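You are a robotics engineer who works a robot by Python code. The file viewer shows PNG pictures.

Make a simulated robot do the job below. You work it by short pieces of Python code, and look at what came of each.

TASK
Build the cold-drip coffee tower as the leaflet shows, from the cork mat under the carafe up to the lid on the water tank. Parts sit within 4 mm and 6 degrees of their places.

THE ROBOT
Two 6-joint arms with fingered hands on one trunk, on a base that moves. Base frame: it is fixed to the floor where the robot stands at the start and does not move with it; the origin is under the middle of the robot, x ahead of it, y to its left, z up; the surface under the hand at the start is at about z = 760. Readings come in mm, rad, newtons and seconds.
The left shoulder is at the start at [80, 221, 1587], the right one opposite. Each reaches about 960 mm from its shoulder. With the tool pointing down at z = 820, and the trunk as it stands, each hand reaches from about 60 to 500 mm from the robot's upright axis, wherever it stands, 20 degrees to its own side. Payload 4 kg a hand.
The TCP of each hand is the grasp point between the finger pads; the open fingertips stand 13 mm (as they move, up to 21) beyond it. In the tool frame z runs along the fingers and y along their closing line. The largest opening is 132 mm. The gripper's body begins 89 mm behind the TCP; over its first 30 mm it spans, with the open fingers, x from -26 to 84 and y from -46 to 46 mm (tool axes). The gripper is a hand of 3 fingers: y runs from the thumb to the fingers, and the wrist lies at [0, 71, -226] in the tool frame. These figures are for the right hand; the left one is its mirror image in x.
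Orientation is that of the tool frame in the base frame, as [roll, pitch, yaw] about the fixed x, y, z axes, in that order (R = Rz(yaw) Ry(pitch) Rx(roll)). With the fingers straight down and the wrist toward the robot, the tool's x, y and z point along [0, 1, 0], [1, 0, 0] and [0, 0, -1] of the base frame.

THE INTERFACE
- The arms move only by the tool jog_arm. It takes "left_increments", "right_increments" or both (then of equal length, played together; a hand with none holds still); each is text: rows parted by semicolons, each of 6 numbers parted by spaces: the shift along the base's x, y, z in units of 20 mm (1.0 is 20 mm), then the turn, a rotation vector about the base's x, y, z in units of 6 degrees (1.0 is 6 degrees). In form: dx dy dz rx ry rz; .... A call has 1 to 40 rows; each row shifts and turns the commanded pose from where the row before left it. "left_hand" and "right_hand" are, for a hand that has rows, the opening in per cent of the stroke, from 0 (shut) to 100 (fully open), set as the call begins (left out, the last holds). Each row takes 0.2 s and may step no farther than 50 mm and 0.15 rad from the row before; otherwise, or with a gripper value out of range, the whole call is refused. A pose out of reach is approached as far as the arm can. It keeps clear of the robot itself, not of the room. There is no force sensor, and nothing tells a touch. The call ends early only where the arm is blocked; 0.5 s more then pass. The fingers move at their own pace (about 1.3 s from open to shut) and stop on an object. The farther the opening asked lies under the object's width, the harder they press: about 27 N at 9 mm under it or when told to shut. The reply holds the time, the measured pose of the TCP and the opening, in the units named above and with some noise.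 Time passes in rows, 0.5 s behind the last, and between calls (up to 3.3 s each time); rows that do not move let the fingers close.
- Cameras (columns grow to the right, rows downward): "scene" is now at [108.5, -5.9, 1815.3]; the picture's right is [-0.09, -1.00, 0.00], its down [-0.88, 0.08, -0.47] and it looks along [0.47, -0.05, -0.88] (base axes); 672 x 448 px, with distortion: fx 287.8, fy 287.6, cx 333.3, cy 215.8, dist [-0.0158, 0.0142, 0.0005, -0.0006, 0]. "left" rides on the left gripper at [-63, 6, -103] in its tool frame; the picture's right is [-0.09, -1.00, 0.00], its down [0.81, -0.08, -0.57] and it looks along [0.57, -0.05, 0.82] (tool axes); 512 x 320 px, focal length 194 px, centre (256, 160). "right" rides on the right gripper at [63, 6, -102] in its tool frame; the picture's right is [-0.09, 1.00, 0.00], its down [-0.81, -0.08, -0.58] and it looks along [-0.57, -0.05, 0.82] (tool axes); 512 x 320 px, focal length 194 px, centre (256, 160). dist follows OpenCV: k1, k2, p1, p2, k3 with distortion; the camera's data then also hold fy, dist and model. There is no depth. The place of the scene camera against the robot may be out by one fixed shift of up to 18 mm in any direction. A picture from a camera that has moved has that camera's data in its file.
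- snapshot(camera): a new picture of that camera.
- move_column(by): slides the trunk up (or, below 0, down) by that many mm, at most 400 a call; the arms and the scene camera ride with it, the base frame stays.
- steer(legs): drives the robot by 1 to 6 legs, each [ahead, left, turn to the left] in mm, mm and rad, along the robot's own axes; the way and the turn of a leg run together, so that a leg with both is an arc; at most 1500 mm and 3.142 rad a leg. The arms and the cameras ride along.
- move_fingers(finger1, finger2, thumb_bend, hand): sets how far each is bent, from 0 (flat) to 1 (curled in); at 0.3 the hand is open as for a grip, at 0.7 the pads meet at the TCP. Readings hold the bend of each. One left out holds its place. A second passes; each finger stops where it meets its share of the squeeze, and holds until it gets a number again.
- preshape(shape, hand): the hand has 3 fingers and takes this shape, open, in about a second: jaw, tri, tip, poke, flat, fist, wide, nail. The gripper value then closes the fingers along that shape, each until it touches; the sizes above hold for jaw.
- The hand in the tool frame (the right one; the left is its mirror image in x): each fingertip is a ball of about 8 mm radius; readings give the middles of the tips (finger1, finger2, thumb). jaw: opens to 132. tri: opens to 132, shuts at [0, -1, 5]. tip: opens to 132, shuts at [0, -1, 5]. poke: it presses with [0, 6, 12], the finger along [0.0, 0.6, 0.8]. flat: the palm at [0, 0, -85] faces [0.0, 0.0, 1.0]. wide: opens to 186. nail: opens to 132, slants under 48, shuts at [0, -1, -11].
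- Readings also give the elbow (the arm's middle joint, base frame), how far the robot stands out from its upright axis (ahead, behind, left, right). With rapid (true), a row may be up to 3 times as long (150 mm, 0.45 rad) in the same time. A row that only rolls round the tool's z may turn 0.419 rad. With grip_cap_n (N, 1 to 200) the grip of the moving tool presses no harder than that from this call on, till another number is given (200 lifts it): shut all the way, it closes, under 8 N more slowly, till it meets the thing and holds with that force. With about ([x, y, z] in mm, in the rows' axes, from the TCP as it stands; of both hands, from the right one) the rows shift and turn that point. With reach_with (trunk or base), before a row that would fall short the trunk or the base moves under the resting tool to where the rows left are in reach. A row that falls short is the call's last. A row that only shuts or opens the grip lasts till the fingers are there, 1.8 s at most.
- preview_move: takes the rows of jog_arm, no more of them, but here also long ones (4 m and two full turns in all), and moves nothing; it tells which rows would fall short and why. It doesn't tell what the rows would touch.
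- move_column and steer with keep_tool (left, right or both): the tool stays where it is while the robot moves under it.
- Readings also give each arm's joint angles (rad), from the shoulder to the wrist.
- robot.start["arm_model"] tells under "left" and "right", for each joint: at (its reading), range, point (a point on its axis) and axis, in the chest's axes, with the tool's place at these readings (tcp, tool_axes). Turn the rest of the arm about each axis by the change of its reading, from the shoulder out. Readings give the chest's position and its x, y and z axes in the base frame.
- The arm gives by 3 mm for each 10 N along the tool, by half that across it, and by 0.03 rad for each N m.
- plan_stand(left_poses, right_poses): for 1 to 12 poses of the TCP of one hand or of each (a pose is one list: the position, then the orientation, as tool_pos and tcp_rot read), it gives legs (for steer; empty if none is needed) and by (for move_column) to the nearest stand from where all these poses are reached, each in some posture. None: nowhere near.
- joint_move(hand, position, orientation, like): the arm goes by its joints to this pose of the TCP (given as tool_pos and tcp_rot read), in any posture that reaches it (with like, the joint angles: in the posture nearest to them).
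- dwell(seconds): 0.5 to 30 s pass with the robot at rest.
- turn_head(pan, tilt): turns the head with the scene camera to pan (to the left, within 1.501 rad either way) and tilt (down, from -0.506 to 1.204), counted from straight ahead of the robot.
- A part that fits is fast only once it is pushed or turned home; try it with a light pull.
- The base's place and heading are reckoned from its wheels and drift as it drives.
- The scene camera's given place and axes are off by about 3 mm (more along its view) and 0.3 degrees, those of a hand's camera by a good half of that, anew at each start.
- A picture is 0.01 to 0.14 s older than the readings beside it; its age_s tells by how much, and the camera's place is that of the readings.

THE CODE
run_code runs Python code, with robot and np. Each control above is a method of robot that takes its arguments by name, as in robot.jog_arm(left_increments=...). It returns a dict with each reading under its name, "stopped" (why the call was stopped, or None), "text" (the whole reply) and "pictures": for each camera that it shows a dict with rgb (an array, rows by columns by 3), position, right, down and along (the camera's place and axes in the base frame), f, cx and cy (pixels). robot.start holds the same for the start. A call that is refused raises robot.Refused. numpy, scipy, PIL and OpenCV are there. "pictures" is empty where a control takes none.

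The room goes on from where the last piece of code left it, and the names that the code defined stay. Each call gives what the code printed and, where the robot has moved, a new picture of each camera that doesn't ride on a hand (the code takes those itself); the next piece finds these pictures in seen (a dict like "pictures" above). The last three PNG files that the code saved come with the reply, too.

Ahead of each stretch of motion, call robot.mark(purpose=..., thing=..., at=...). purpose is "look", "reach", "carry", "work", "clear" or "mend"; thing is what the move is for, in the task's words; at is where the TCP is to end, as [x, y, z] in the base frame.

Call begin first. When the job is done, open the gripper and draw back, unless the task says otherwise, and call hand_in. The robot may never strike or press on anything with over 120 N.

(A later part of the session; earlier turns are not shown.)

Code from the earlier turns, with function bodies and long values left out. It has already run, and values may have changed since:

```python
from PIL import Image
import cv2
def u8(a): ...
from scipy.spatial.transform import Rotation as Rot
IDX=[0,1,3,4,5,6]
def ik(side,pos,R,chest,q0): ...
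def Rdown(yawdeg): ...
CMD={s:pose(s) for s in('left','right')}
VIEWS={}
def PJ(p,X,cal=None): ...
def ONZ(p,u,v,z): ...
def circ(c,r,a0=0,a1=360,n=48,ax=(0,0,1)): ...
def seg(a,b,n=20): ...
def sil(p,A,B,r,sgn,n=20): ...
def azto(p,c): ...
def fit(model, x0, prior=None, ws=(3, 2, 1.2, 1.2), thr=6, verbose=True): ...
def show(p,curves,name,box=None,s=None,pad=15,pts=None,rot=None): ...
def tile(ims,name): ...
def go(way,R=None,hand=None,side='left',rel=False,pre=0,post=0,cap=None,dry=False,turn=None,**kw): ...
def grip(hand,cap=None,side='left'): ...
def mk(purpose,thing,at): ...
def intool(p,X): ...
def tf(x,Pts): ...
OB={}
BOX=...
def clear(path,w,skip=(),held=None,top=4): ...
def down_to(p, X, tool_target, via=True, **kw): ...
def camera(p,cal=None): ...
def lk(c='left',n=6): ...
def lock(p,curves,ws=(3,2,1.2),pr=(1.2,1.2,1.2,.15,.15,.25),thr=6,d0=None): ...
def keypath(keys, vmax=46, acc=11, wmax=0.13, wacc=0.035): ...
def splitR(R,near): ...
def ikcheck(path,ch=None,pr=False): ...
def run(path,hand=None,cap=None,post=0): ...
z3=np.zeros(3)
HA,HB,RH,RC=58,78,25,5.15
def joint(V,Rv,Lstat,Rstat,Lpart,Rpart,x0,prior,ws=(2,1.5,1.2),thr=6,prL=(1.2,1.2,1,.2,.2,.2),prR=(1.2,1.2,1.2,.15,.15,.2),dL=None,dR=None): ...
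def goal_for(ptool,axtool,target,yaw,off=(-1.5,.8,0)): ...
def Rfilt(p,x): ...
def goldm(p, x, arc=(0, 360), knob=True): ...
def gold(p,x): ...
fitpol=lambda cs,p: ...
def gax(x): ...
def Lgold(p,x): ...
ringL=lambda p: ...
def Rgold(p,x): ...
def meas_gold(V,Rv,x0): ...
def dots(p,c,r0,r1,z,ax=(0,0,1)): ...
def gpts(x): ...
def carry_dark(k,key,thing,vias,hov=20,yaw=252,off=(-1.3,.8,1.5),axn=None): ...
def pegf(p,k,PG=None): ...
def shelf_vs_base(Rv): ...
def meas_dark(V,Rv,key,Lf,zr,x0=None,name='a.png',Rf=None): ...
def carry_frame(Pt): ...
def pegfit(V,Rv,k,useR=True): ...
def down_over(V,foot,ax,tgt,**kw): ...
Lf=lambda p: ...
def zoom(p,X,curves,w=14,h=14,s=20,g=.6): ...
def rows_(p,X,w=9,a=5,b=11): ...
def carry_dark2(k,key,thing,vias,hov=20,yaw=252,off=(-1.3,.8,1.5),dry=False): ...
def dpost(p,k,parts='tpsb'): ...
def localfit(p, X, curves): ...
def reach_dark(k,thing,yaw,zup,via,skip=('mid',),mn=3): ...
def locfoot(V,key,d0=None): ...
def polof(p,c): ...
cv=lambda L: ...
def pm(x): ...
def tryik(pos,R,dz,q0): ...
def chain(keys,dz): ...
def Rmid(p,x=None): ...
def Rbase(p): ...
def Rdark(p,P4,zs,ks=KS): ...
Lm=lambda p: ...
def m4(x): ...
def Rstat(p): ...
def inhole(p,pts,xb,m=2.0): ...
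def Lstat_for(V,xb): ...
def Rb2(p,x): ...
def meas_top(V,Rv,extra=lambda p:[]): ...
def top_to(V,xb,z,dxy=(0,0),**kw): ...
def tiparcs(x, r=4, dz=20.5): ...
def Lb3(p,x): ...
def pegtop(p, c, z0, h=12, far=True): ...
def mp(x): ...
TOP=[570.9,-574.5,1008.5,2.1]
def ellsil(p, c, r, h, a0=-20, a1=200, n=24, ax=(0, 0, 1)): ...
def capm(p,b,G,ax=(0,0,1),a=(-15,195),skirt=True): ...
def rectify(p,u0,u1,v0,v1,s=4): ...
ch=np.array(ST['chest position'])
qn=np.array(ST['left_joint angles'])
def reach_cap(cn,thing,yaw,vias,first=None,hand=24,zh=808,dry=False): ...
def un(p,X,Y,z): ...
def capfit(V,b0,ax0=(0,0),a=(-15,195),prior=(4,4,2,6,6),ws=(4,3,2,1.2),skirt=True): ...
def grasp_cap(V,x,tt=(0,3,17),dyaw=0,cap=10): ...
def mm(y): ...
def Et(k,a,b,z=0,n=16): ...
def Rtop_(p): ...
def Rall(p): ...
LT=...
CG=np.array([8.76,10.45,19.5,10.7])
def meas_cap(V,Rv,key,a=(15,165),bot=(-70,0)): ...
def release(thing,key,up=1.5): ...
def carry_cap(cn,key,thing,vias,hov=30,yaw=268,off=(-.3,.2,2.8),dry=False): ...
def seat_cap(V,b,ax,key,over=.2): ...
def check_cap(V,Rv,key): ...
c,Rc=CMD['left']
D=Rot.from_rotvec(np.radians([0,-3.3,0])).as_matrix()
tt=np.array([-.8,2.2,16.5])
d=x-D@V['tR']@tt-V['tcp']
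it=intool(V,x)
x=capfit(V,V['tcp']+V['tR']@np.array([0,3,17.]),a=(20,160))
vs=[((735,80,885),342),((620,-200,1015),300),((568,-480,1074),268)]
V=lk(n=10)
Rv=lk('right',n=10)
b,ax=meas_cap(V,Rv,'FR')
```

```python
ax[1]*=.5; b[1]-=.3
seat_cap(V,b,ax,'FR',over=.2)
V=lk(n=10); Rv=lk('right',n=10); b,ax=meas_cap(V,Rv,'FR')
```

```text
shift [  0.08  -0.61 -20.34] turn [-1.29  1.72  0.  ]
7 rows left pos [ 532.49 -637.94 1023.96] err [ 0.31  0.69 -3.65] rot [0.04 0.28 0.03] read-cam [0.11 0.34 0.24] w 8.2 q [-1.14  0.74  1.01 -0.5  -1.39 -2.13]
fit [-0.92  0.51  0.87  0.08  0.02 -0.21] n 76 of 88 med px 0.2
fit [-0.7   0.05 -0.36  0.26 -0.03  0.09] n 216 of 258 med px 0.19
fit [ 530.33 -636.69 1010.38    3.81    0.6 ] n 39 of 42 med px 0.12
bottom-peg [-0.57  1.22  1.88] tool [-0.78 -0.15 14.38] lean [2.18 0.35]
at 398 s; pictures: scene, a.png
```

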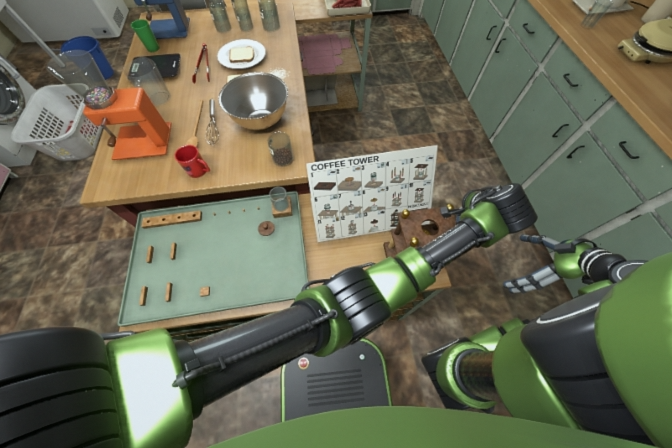

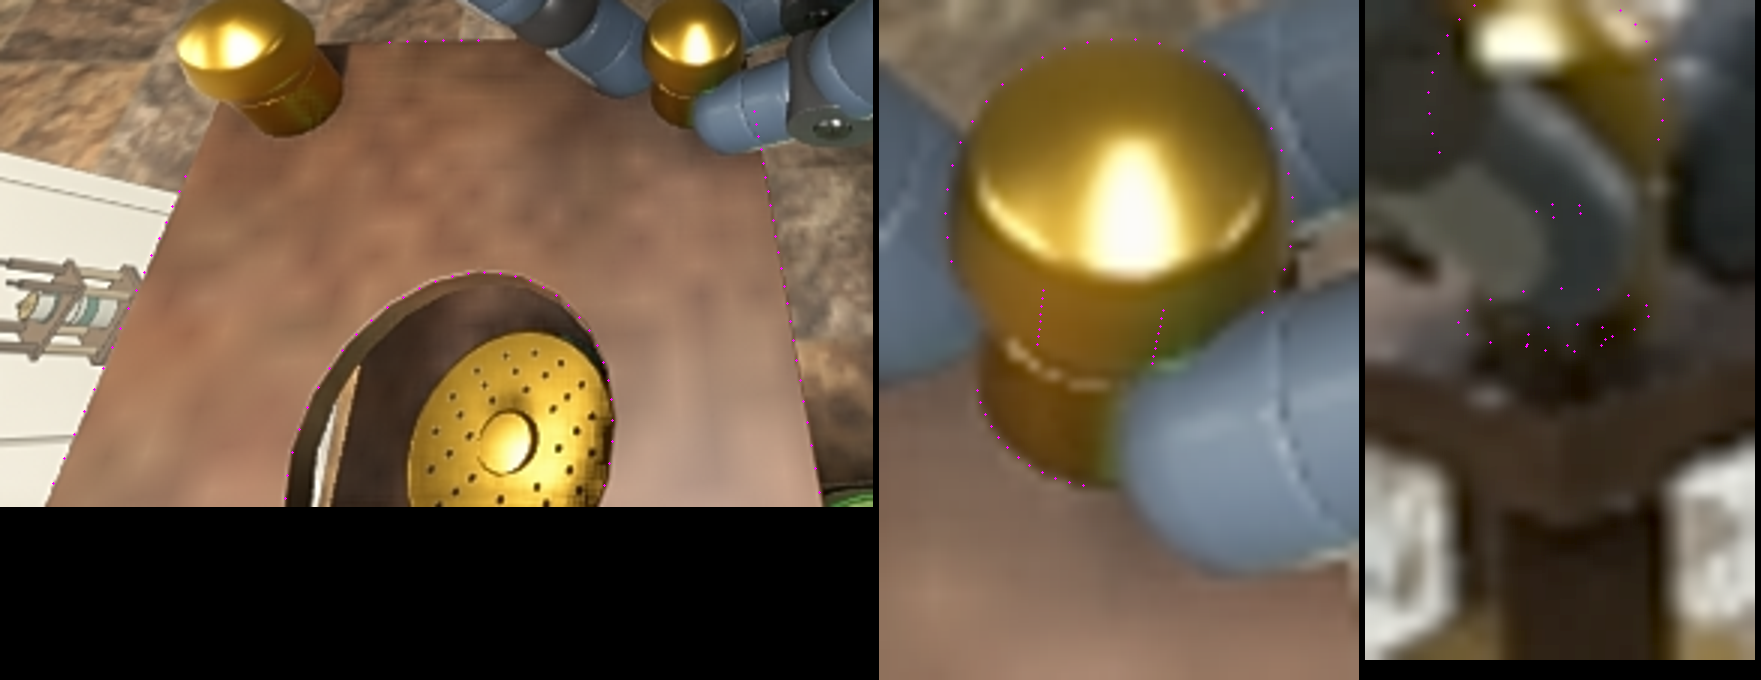

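```python
release('brass cap 4','FR',up=4)
V=lk(n=10); Rv=lk('right',n=10); check_cap(V,Rv,'FR')
cands=[]
for k,p in VIEWS.items():
    if p['cam']!='left': continue
    o,Rc_=camera(p,None); X=np.array([807,-134,830.]); d=X-o; u=PJ(p,X)[0]
    if d@Rc_[:,2]>0 and 20<u[0]<492 and 20<u[1]<300: cands.append((np.linalg.norm(d),np.degrees(np.arcsin(-d[2]/np.linalg.norm(d))),k))
cands=sorted(cands)[:18]; print([(int(a),int(b),k) for a,b,k in cands])
ims=[]
for d,el,k in cands:
    im=np.ascontiguousarray(zoom(VIEWS[k],np.array([807,-134,825.]),None,w=60,h=60,s=2,g=.9)); cv2.putText(im,k,(3,15),0,.5,(255,0,0),1); ims.append(im)
while len(ims)%6: ims.append(ims[0]*0)
Image.fromarray(np.vstack([np.hstack(ims[i:i+6]) for i in range(0,len(ims),6)])).save('b.png')
```

```text
2 rows left pos [ 532.69 -638.23 1025.57] err [ 0.5   0.4  -6.03] rot [-0.13  0.38  0.01] read-cam [1.71 0.83 1.63] w 32.6 q [-1.14  0.74  1.02 -0.5  -1.4  -2.13]
fit [-1.04  0.14  2.12  0.33  0.05 -0.11] n 78 of 88 med px 0.17
fit [-0.88  0.42 -0.21  0.23 -0.02  0.04] n 216 of 258 med px 0.2
fit [ 530.83 -636.84 1009.77   -0.58   -0.42] n 43 of 44 med px 0.11
bottom-peg [-0.07  1.07  1.27] lean [-0.33 -0.24]
[(186, 41, 'L94'), (210, 47, 'L93'), (229, 32, 'L104'), (249, 38, 'L103'), (257, 24, 'L10'), (276, 26, 'L124'), (280, 31, 'L9'), (294, 32, 'L123'), (322, 22, 'L137'), (339, 14, 'L79'), (340, 27, 'L136'), (344, 17, 'L78'), (346, 17, 'L80'), (375, 18, 'L66'), (390, 21, 'L14'), (406, 26, 'L13'), (454, 22, 'L19'), (531, 26, 'L2')]
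at 400 s; pictures: scene, a.png, b.png
```

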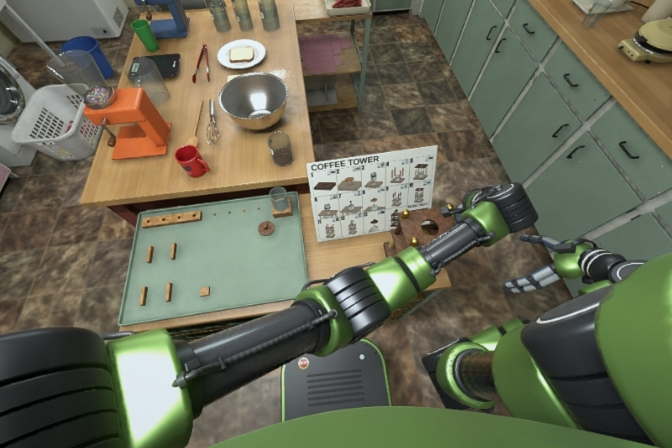

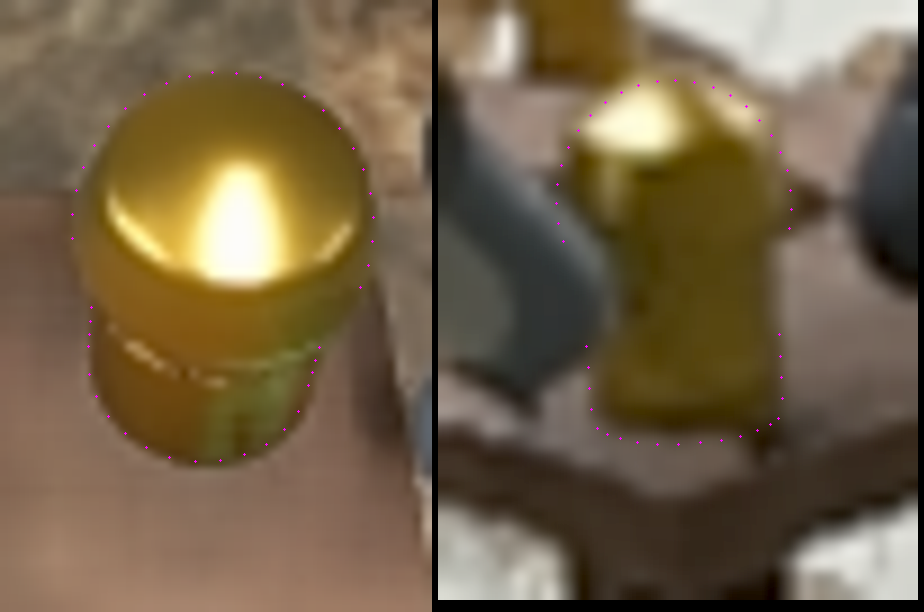

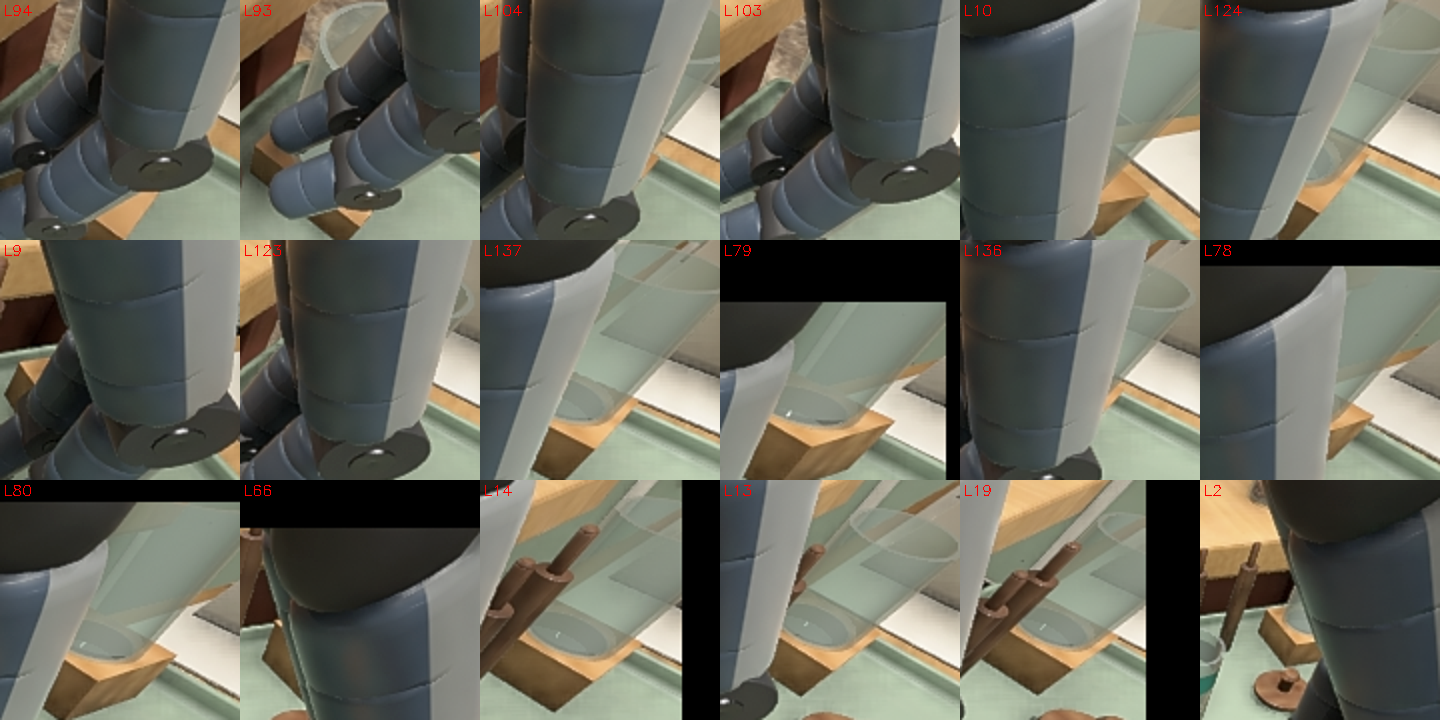

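```python
T0=np.array([807,-134,0.])
def tk(p,c,R,zr,zb): 
    return [circ([c[0],c[1],zr],R,n=40),circ([c[0],c[1],zb],R,n=40)]
S=lk('scene',10)
ims=[zoom(VIEWS[k],np.array([807,-134,830.]),tk(None,T0,28,872,800),w=62,h=62,s=5,g=1) for k in('L13','L14')]
ims.append(zoom(VIEWS['L161'],np.array([807,-134,800.]),tk(None,T0,28,872,800),w=40,h=30,s=7,g=1))
tile(ims,'a.png')
tile([zoom(S,np.array([790,-120,820.]),None,w=26,h=30,s=12,g=1),zoom(VIEWS['L80'],np.array([807,-134,805.]),None,w=45,h=45,s=8,g=1)],'b.png')
```

```text
at 400 s; pictures: a.png, b.png
```

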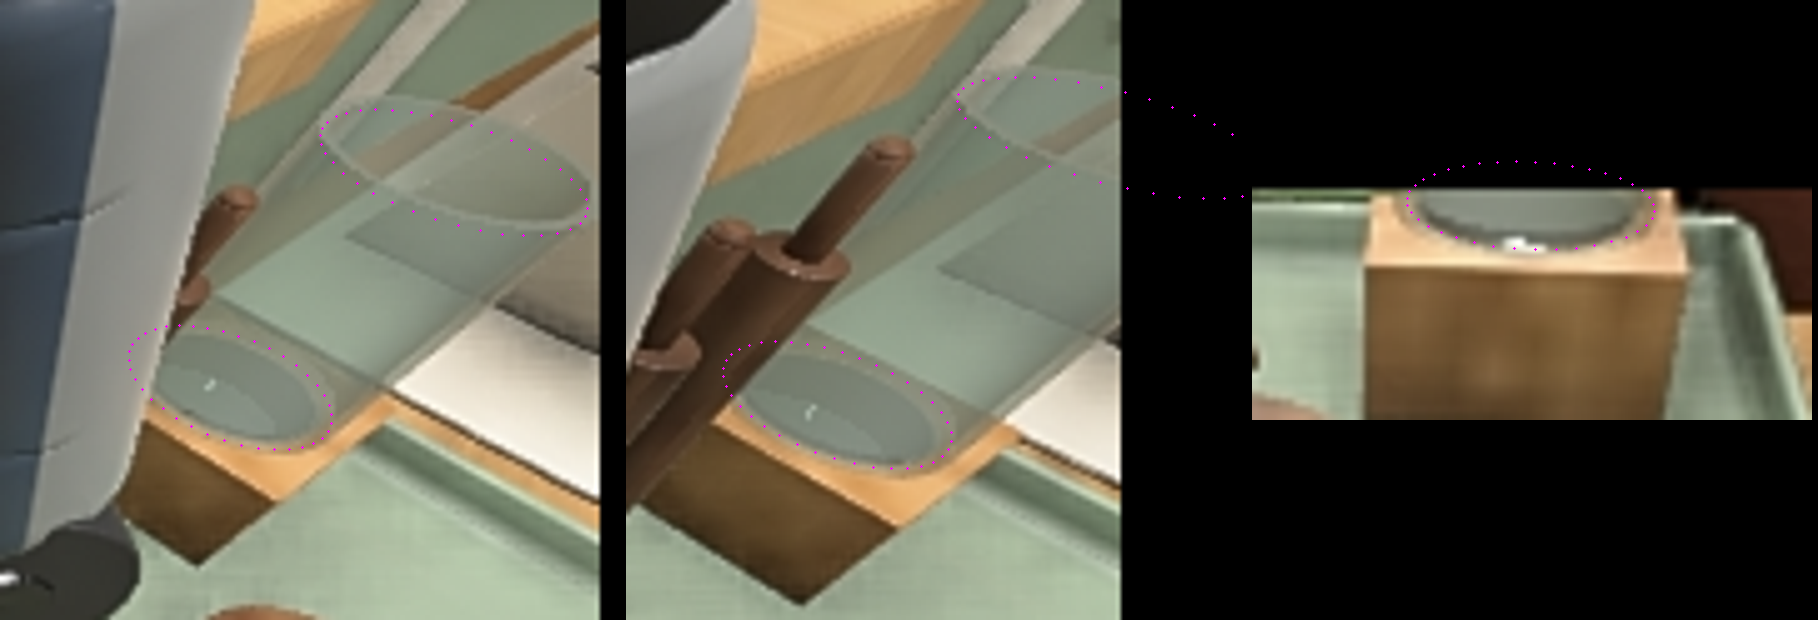

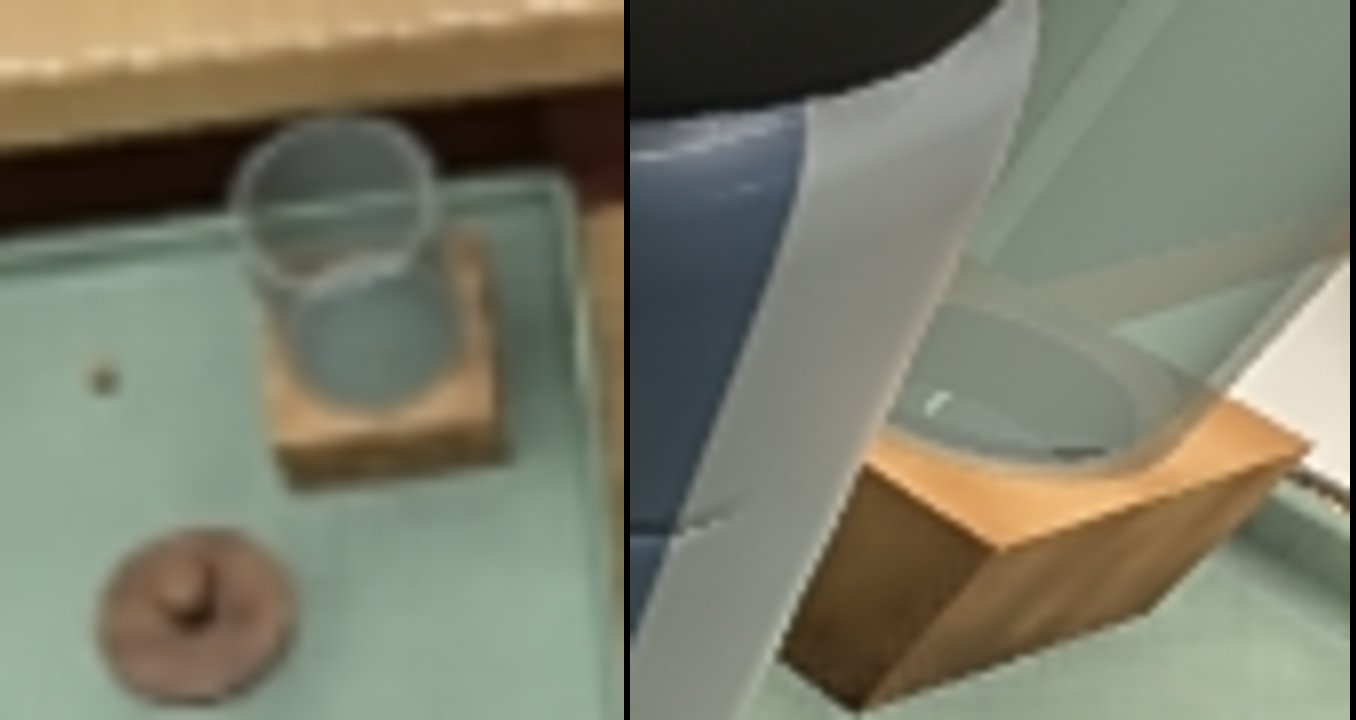

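```python
jb=ONZ(S,280,156,859); print('jar',jb, PJ(S,np.array([jb+[0,0,80],jb+[0,0,100]])))
OB['jar']=[(jb[0],jb[1],42,859,970)]
print(BOX['table'])
OB['tank']=[(807,-134,29,800,874),(807,-134,45,767,800)]
for yaw in(280,295,310,325,340,355):
    R=Rdown(yaw); g=np.array([807,-134,858.]); print(yaw,end=' '); clear([(g,R),(g,R)],80,skip=('tank',),top=3); q,e=ik('left',g,R,ch,np.array([-.2,.5,0,.8,-.5,-.8,-2.3])); print('   ',q[IDX],round(e,1))
for yaw in(252,262,272):
  for z in(1066,1110,1150):
    q,e=ik('left',np.array([571,-574.5,z]),Rdown(yaw),ch,qn); print(yaw,z,q[IDX],round(e,1))
```

```text
jar [ 991.03 -142.85  859.  ] [[276.36 141.38]
 [275.37 137.41]]
([1272, 180, 839, 3.3], [400, 420, 20])
280 clear [('table', 18.5, 1), ('leaflet', 61.7, 0), ('jar', 64.0, 1)]
    [-0.17  0.43  1.03 -0.3  -0.81 -2.66] 0.0
295 clear [('table', 21.8, 0), ('leaflet', 54.6, 0), ('jar', 73.0, 0)]
    [-0.2   0.46  0.98 -0.5  -0.91 -2.3 ] 0.0
310 clear [('table', 28.7, 1), ('leaflet', 41.9, 0), ('jar', 86.8, 0)]
    [-0.22  0.51  0.9  -0.63 -1.04 -1.99] 0.0
325 clear [('leaflet', 30.1, 1), ('table', 38.6, 1), ('lid', 96.6, 1)]
    [-0.24  0.58  0.78 -0.71 -1.17 -1.72] 0.0
340 clear [('leaflet', 20.6, 0), ('table', 51.0, 1), ('lid', 93.3, 0)]
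    [-0.25  0.68  0.61 -0.73 -1.29 -1.46] 0.0
355 clear [('leaflet', 14.7, 1), ('table', 65.0, 1), ('lid', 83.3, 0)]
    [-0.25  0.88  0.21 -0.72 -1.3  -1.14] 0.9
252 1066 [-1.05  0.59  1.38 -0.45 -1.43 -2.47] 0.0
252 1110 [-1.05  0.63  1.44 -0.44 -1.52 -2.51] 0.0
252 1150 [-1.05  0.68  1.48 -0.44 -1.6  -2.55] 0.0
262 1066 [-1.06  0.62  1.33 -0.54 -1.49 -2.3 ] 0.0
262 1110 [-1.06  0.66  1.4  -0.53 -1.58 -2.36] 0.0
262 1150 [-1.06  0.7   1.44 -0.54 -1.66 -2.4 ] 0.0
272 1066 [-1.07  0.65  1.28 -0.61 -1.57 -2.15] 0.0
272 1110 [-1.07  0.69  1.34 -0.61 -1.65 -2.21] 0.0
272 1150 [-1.07  0.73  1.39 -0.62 -1.72 -2.26] 0.0
at 400 s; pictures: none, as the robot has not moved
```

```python
c,Rc=CMD['left']; y0,t0=splitR(Rc,262); yaw=305
gx=np.array([807,-134,903.])+[-1.3,.5,3.5]; c1=c+[1,3,38]
path=keypath([(c1,y0,t0),([566,-500,1082],268,z3),([700,-245,1010],292,z3),([gx[0]-8,gx[1]-8,gx[2]+26],yaw-1,z3),(gx,yaw,z3)])
ikcheck(path); assert clear(path,82)>6
mk('clear','brass cap 4',c1); go([c1],rel=True,vmax=20,acc=8)
mk('reach','water tank',gx-[0,0,48]); run(path,hand=62)
V=lk(n=10); Image.fromarray(u8(V['rgb'])[::-1,::-1]).resize((1536,960),Image.BICUBIC).save('a.png')
```

```text
rows 18 max err 0.0 at 14 min j4 1.13 min j6 -1.66 j7 -2.39..-2.19 max dq 0.13
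clear [('cBR', 24.8, 0), ('tank', 26.0, 18), ('cBL', 30.5, 5), ('cFL', 30.5, 5)]
5 rows left pos [ 534.5  -634.72 1065.13] err [ 1.31  0.91 -4.47] rot [-0.01  0.4   0.05] read-cam [ 0.4   0.02 -0.23] w 32.1 q [-1.14  0.75  1.11 -0.5  -1.49 -2.19]
18 rows left pos [ 806.88 -133.7   902.05] err [ 1.18 -0.2  -4.45] rot [-0.48  0.08 -0.48] read-cam [-0.38  1.6   0.15] w 80.9 q [-0.21  0.45  1.14 -0.54 -1.13 -2.2 ]
at 406 s; pictures: scene, a.png
```

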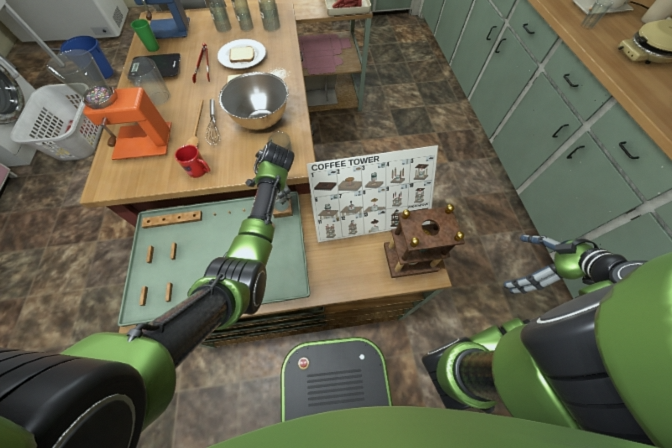

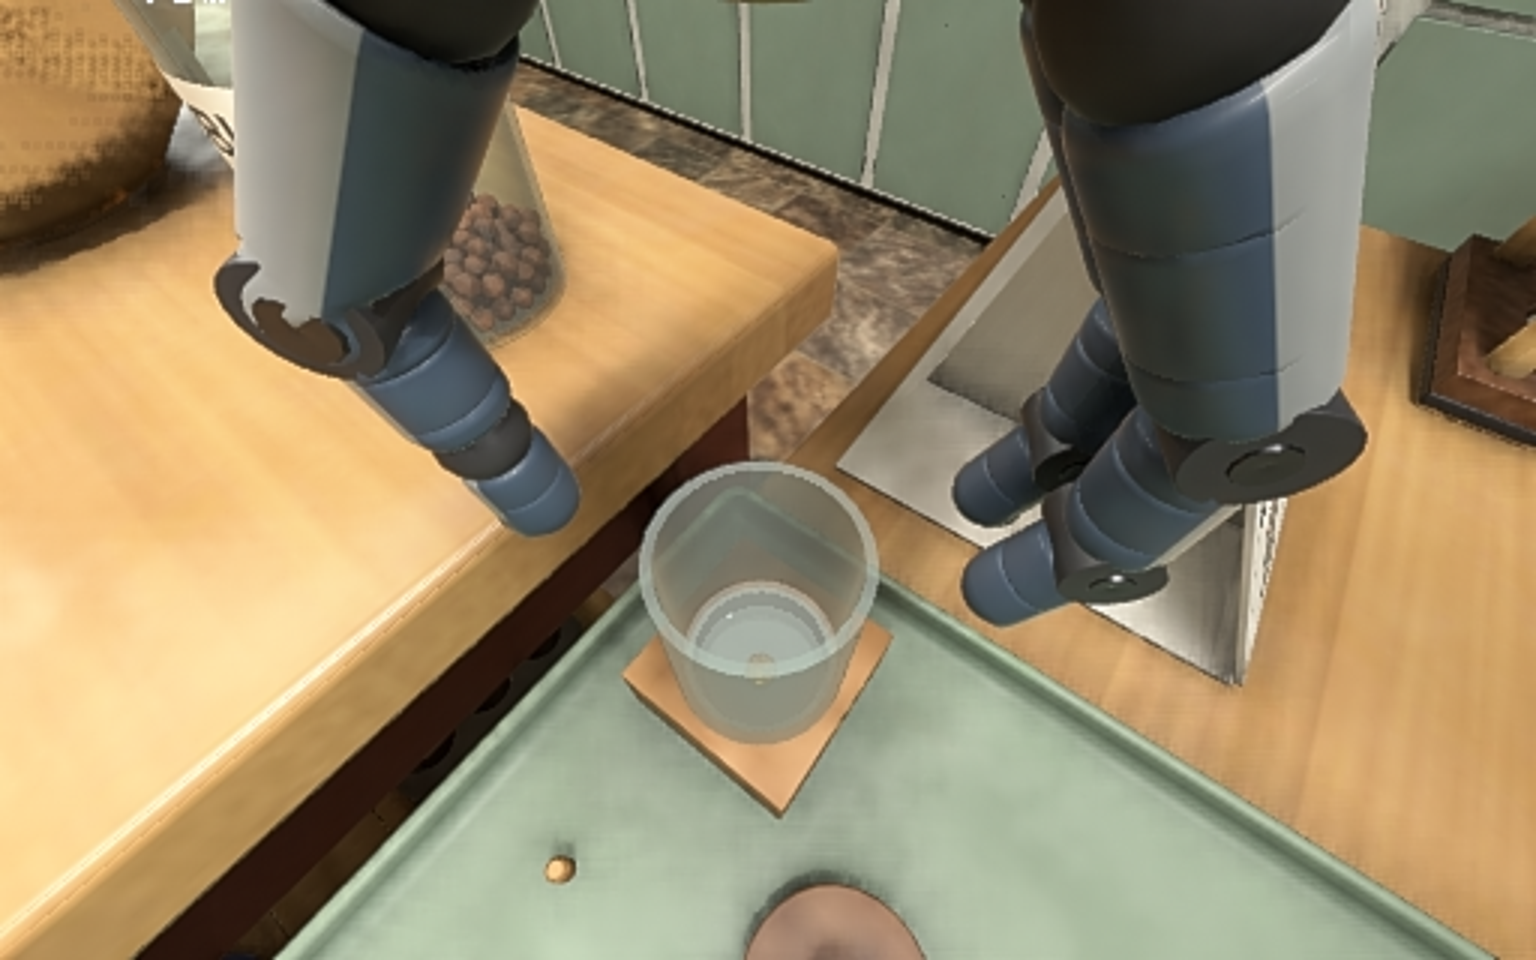

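```python
def tankm(p,top,G,ax=(0,0,1),parts='oisb',oa=(0,360)):
    R,Ri,H_=G[:3]; ax=np.array(ax,float); top=np.array(top,float); az=azto(p,top); out=[]
    if 'o' in parts: out+=[circ(top,R,az+oa[0],az+oa[1],48,ax)]
    if 'i' in parts: out+=[circ(top,Ri,az+oa[0],az+oa[1],48,ax)]
    if 's' in parts: out+=[sil(p,top-ax*(H_-3),top-ax*25,R,s_,12) for s_ in(-1,1)]
    if 'b' in parts: out+=[circ(top-ax*H_,R,az-75,az+75,24,ax)]
    return out
u0=un(V,759,562,874); print(u0)
P13=VIEWS['L13']
def mm(y): return [(V,c) for c in tankm(V,y[:3],y[3:6])]
y=fit(mm,[808,-134.5,874,29,26.3,73],prior=[5,5,1.5,2,2,5],ws=(4,3,2,1.2,.8),thr=4); print(intool(V,y[:3]))
a=zoom(V,y[:3]-[0,0,25],[m[1] for m in mm(y)],w=55,h=62,s=7,g=1)
b_=zoom(P13,np.array([807,-134,830.]),tankm(P13,y[:3],y[3:6]),w=62,h=62,s=6,g=1)
tile([a,b_],'a.png')
```

```text
[ 810.26 -133.77  874.  ]
fit [ 811.34 -134.85  874.3    30.1    27.     73.4 ] n 137 of 144 med px 0.1
[ 3.3  -3.18 27.75]
at 406 s; pictures: a.png
```

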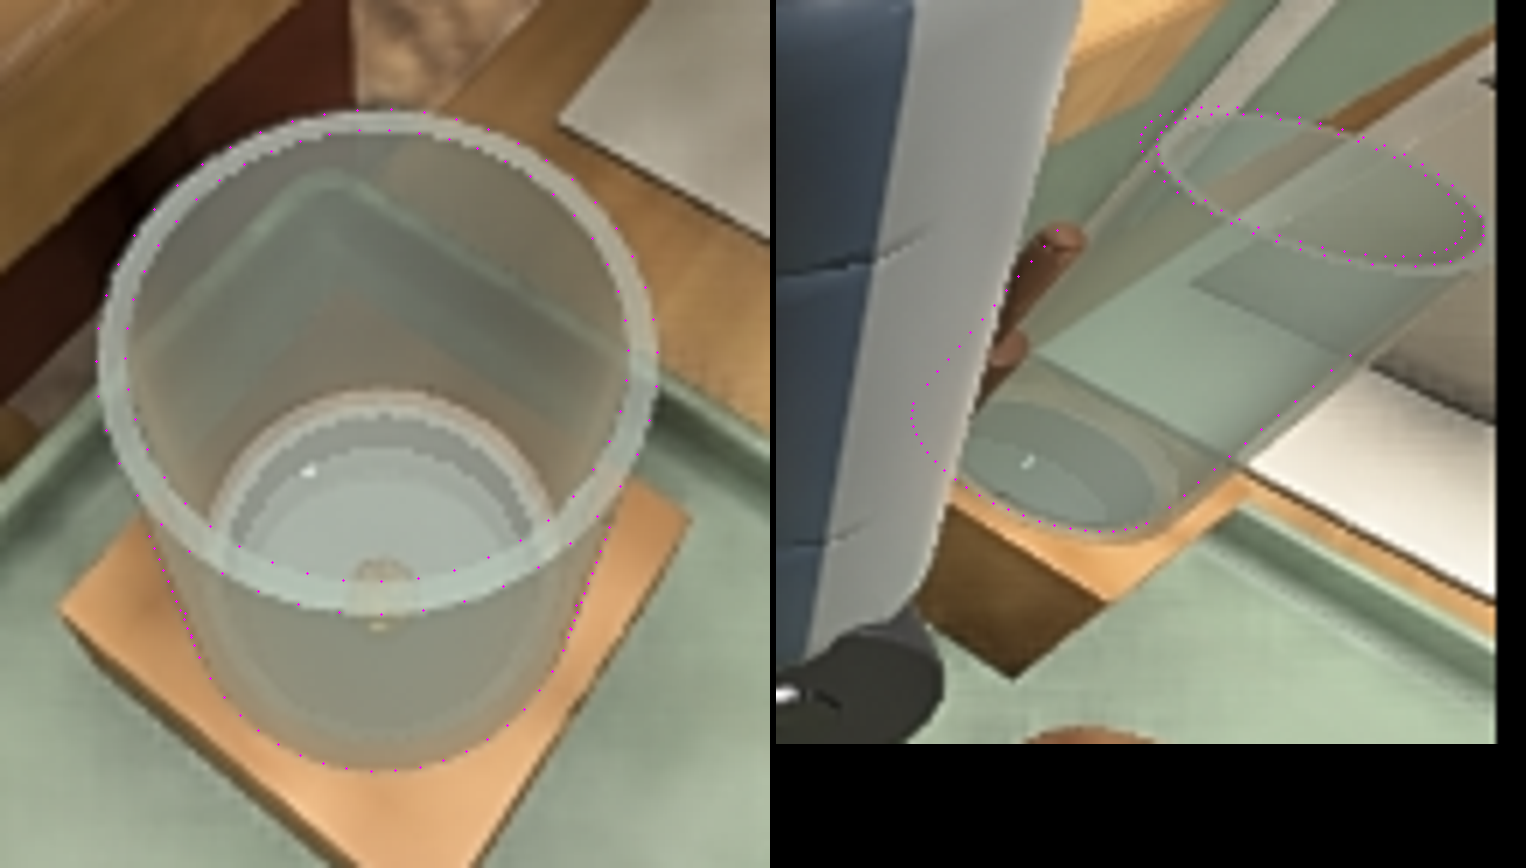

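```python
TG=np.array([30.05,27,73.5]); tt=np.array([0,.6,-14])
down_to(V,y[:3],tt,vmax=14,acc=5)
V=lk(n=8)
y=fit(lambda y:[(V,c) for c in tankm(V,y[:3],TG,parts='oib')],V['tcp']+V['tR']@tt,prior=[4,4,3],ws=(5,3,2,1.2),thr=4); it=intool(V,y[:3]); print('before closing',it)
assert abs(it[0])<2.5 and abs(it[1]-.6)<3
grip(25,cap=15)
V=lk(n=10)
def tankfit(V,top,a0=(0,0),parts='oisb',ws=(4,3,2,1.2)):
    y=fit(lambda y:[(V,c) for c in tankm(V,y[:3],TG,(y[3]/100,y[4]/100,1),parts)],[*top,*a0],prior=[4,4,3,4,4],ws=ws,thr=4); ax=np.array([y[3]/100,y[4]/100,1])
    print('top in tool',intool(V,y[:3]),'ax tool',ax@V['tR']*100,'lean',np.degrees(y[3:]/100)); return y,ax
y,ax=tankfit(V,V['tcp']+V['tR']@it); show(V,[m[1] for m in fit.last[0]],'a.png',pad=25,s=5)
```

```text
d [  4.93  -0.92 -41.76]
6 rows left pos [ 809.73 -134.28  859.49] err [-0.89  0.14 -5.26] rot [-0.35  0.15 -0.52] read-cam [ 1.77  0.88 -0.29] w 80.9 q [-0.21  0.49  0.95 -0.58 -1.   -2.11]
fit [ 809.22 -134.81  873.69] n 120 of 120 med px 0.15
before closing [  0.19   0.81 -14.19]
left pos [ 809.81 -134.31  859.3 ] err [-0.81  0.11 -5.45] rot [-0.37  0.16 -0.51] read-cam [ 1.79  0.91 -0.2 ] w 52.2 q [-0.21  0.49  0.95 -0.58 -1.   -2.11]
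[[-12.2, 35.1, 5.1], [12.3, 35.1, 4.3], [0.9, -33.4, 3.7]]
fit [ 809.05 -134.91  873.66    0.06   -0.19] n 143 of 144 med px 0.19
top in tool [  0.11   1.05 -14.36] ax tool [   0.56    0.66 -100.  ] lean [ 0.03 -0.11]
at 409 s; pictures: scene, a.png
```

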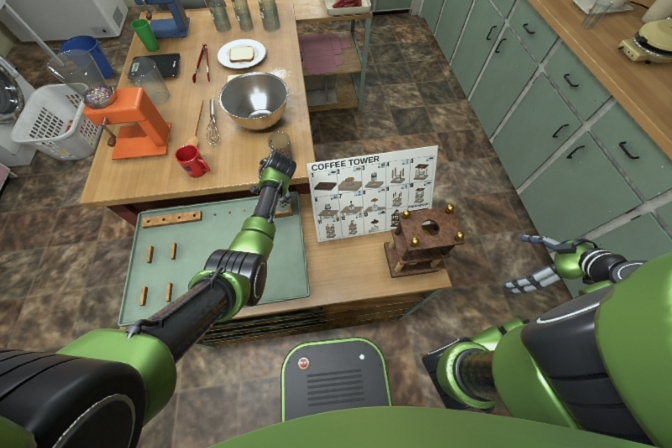

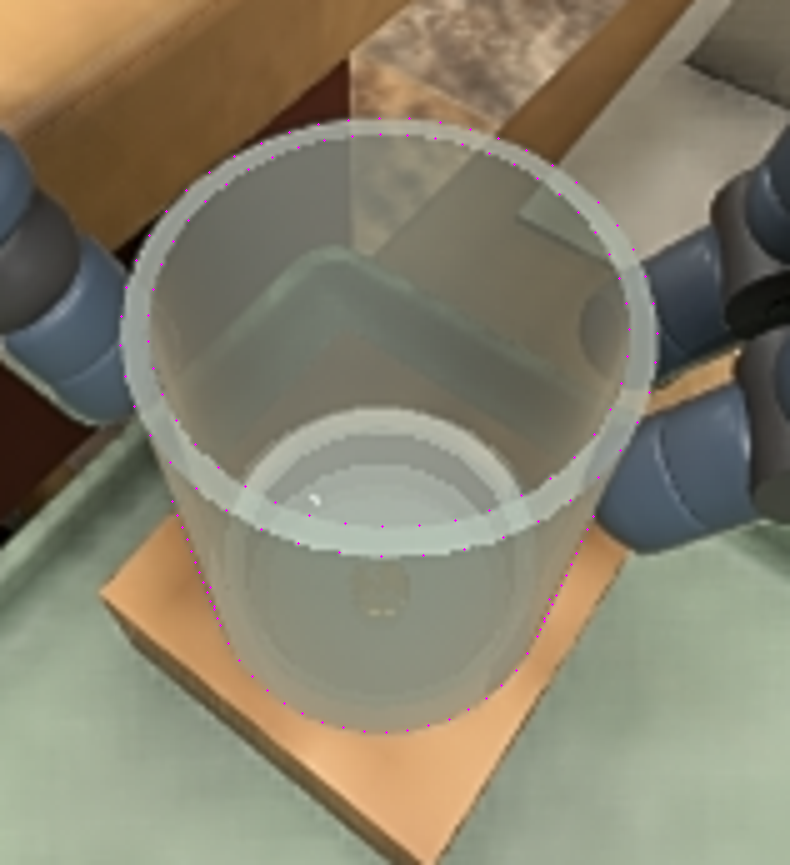

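```python
TKtop=intool(V,y[:3]); TKax=ax@V['tR']; TKax/=np.linalg.norm(TKax)
OB['stand']=[OB.pop('tank')[1]]
g,y1,t1=goal_for(TKtop-TKax*73.5,TKax,np.array([TOP[0],TOP[1],TOP[2]+28]),266,(-.6,.5,4)); c,Rc=CMD['left']; y0,t0=splitR(Rc,305)
path=keypath([(c,y0,t0),(c+[0,0,50],y0,t0),([690,-205,1050],290,t1),([575,-455,1145],268,t1),([g[0],g[1]+6,g[2]+24],y1,t1),(g,y1,t1)],vmax=40,acc=6.5)
held=np.array([[*(TKtop-TKax*s_),31] for s_ in(10,25,43)]+[[*(TKtop-TKax*s_+[r_*np.cos(a_),r_*np.sin(a_),0]),4] for s_,r_ in((70,26),(84,20)) for a_ in np.linspace(0,6.28,16)]+[[*(TKtop-TKax*100),6]])
e=ikcheck(path); m=clear(path[4:-4],53,held=held); clear(path[-5:],53,held=held[:-1]); print(g); assert m>6 and e<1
mk('carry','water tank',g-[0,0,28]); run(path)
V=lk(n=10); Rv=lk('right',n=10)
Image.fromarray(u8(V['rgb'])[::-1,::-1]).resize((1536,960),Image.BICUBIC).save('a.png')
Image.fromarray(zoom(Rv,np.array([571,-574,1045.]),None,w=60,h=50,s=8,g=.8)).save('b.png')
```

```text
rows 26 max err 0.0 at 9 min j4 0.96 min j6 -1.81 j7 -2.56..-2.11 max dq 0.13
clear [('stand', 23.6, 0), ('cBL', 27.5, 16), ('cFL', 30.1, 17), ('top', 31.3, 18)]
clear [('top', 17.3, 4), ('cBL', 33.2, 0), ('cFL', 33.4, 0), ('cFR', 35.0, 4)]
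[ 571.26 -574.04 1099.63]
26 rows left pos [ 572.6  -572.82 1094.51] err [ 1.34  1.22 -5.13] rot [ 0.09  0.37 -0.31] read-cam [-0.9  -0.18 -0.21] w 52.1 q [-1.06  0.65  1.36 -0.56 -1.59 -2.28]
at 414 s; pictures: scene, a.png, b.png
```

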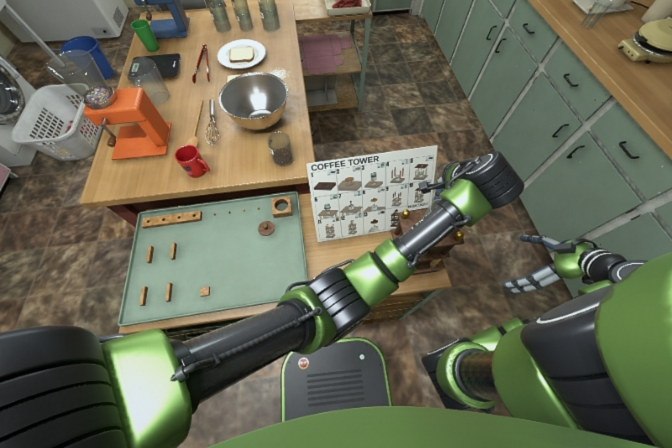

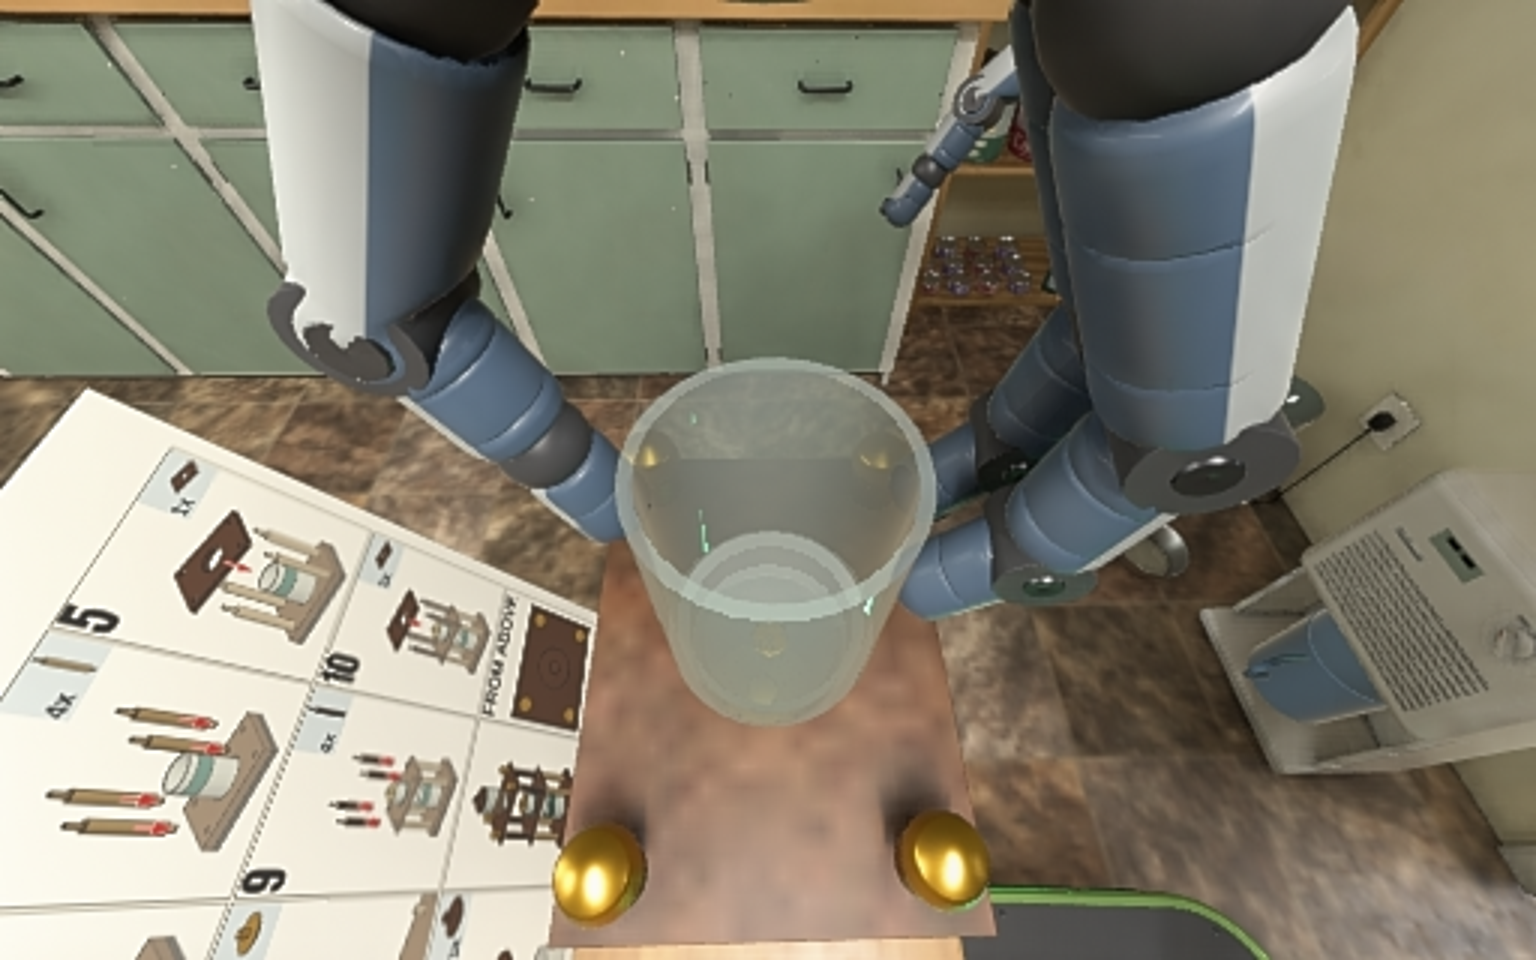

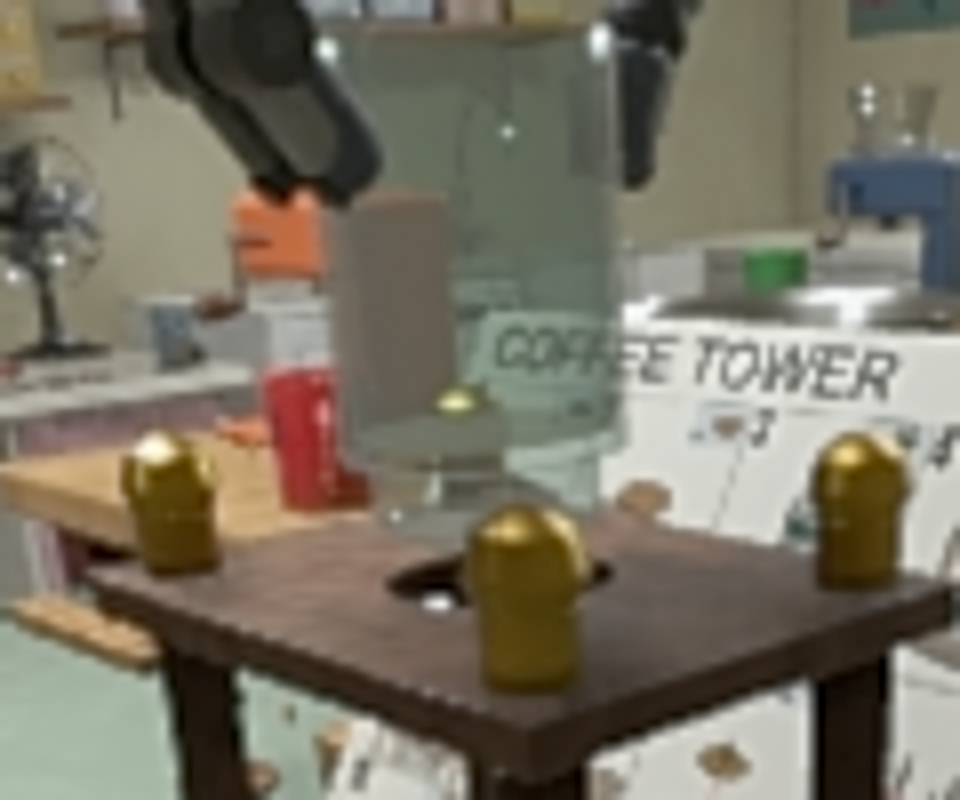

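```python
def Rtop_(p):
    return [Et('R',-.8,.8,-10,16),Et('R',-.5,.55),Et('F',-.6,.6,n=12),Et('B',-.5,-.05,n=8),tf(TOP,seg([HA,-HB,-2],[HA,-HB,-8],5)),tf(TOP,seg([-HA,HB,-2],[-HA,HB,-8],5))]
Ltk=lambda p:[Et('B',-.25,.55,n=18),Et('F',.05,.55,n=14),Et('B',.92,.99,n=3),Et('F',.9,.99,n=3),Et('L',-.9,.9,n=24),Et('R',-.5,.5,n=12)]
def Rtank(p,y):
    ax=np.array([y[3]/100,y[4]/100,1]); A=lambda s_:y[:3]-ax*s_
    return [sil(p,A(70),A(40),TG[0],s_,10) for s_ in(-1,1)]
def meas_tank(V,Rv):
    lock(V,Ltk(V),ws=(4,3,2,1.2),pr=(2,2,2,.2,.2,.25),thr=5); lock(Rv,Rall(Rv),ws=(2,1.5,1.2),pr=(1.5,1.5,1,.1,.1,.1))
    a0=V['tR']@TKax; y,ax=tankfit(V,V['tcp']+V['tR']@TKtop,a0[:2]/a0[2]*100); print('L only: foot',y[:3]-ax*85-TOP[:3])
    Lp=lambda p,y:tankm(p,y[:3],TG,(y[3]/100,y[4]/100,1))
    y=joint(V,Rv,Ltk,Rall,Lp,Rtank,y,[3,3,3,3,3],ws=(1.5,1.2),thr=4,prL=(2,2,2,.2,.2,.25),prR=(1.5,1.5,1,.1,.1,.1),dL=V['dp'],dR=Rv['dp']); ax=np.array([y[3]/100,y[4]/100,1])
    ft=y[:3]-ax*85; print('joint: foot',ft-TOP[:3],'shoulder z',y[2]-73.5-TOP[2],'lean',np.degrees(y[3:]/100))
    tile([show(V,Ltk(V)+Lp(V,y),None,s=4),zoom(Rv,np.array([571,-574.5,1025]),Rtank(Rv,y)+[circ(y[:3]-ax*73.5,30,n=30),circ(ft,24,n=30),circ(TOP[:3],25,n=30)],w=30,h=28,s=14,g=.8)],'a.png')
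    return ft,ax
ft,ax=meas_tank(V,Rv)
```

```text
fit [-0.72 -0.02  1.36  0.02  0.08 -0.19] n 71 of 74 med px 0.18
fit [-1.39  0.04 -0.28  0.29 -0.08  0.03] n 199 of 218 med px 0.19
fit [ 570.76 -572.93 1110.26    0.35    0.21] n 143 of 144 med px 0.18
top in tool [  0.26   0.96 -14.4 ] ax tool [  0.18   1.12 -99.99] lean [0.2  0.12]
L only: foot [-0.44  1.39 16.76]
fit [  -0.69    0.29    1.13   -0.06    0.06   -0.21   -1.49   -0.07   -0.35    0.31   -0.09    0.03  570.8  -572.74 1110.13    0.32    0.34] n 439 of 456 med px 0.19
joint: foot [-0.37  1.47 16.63] shoulder z 28.134995643807315 lean [0.18 0.19]
at 414 s; pictures: a.png
```

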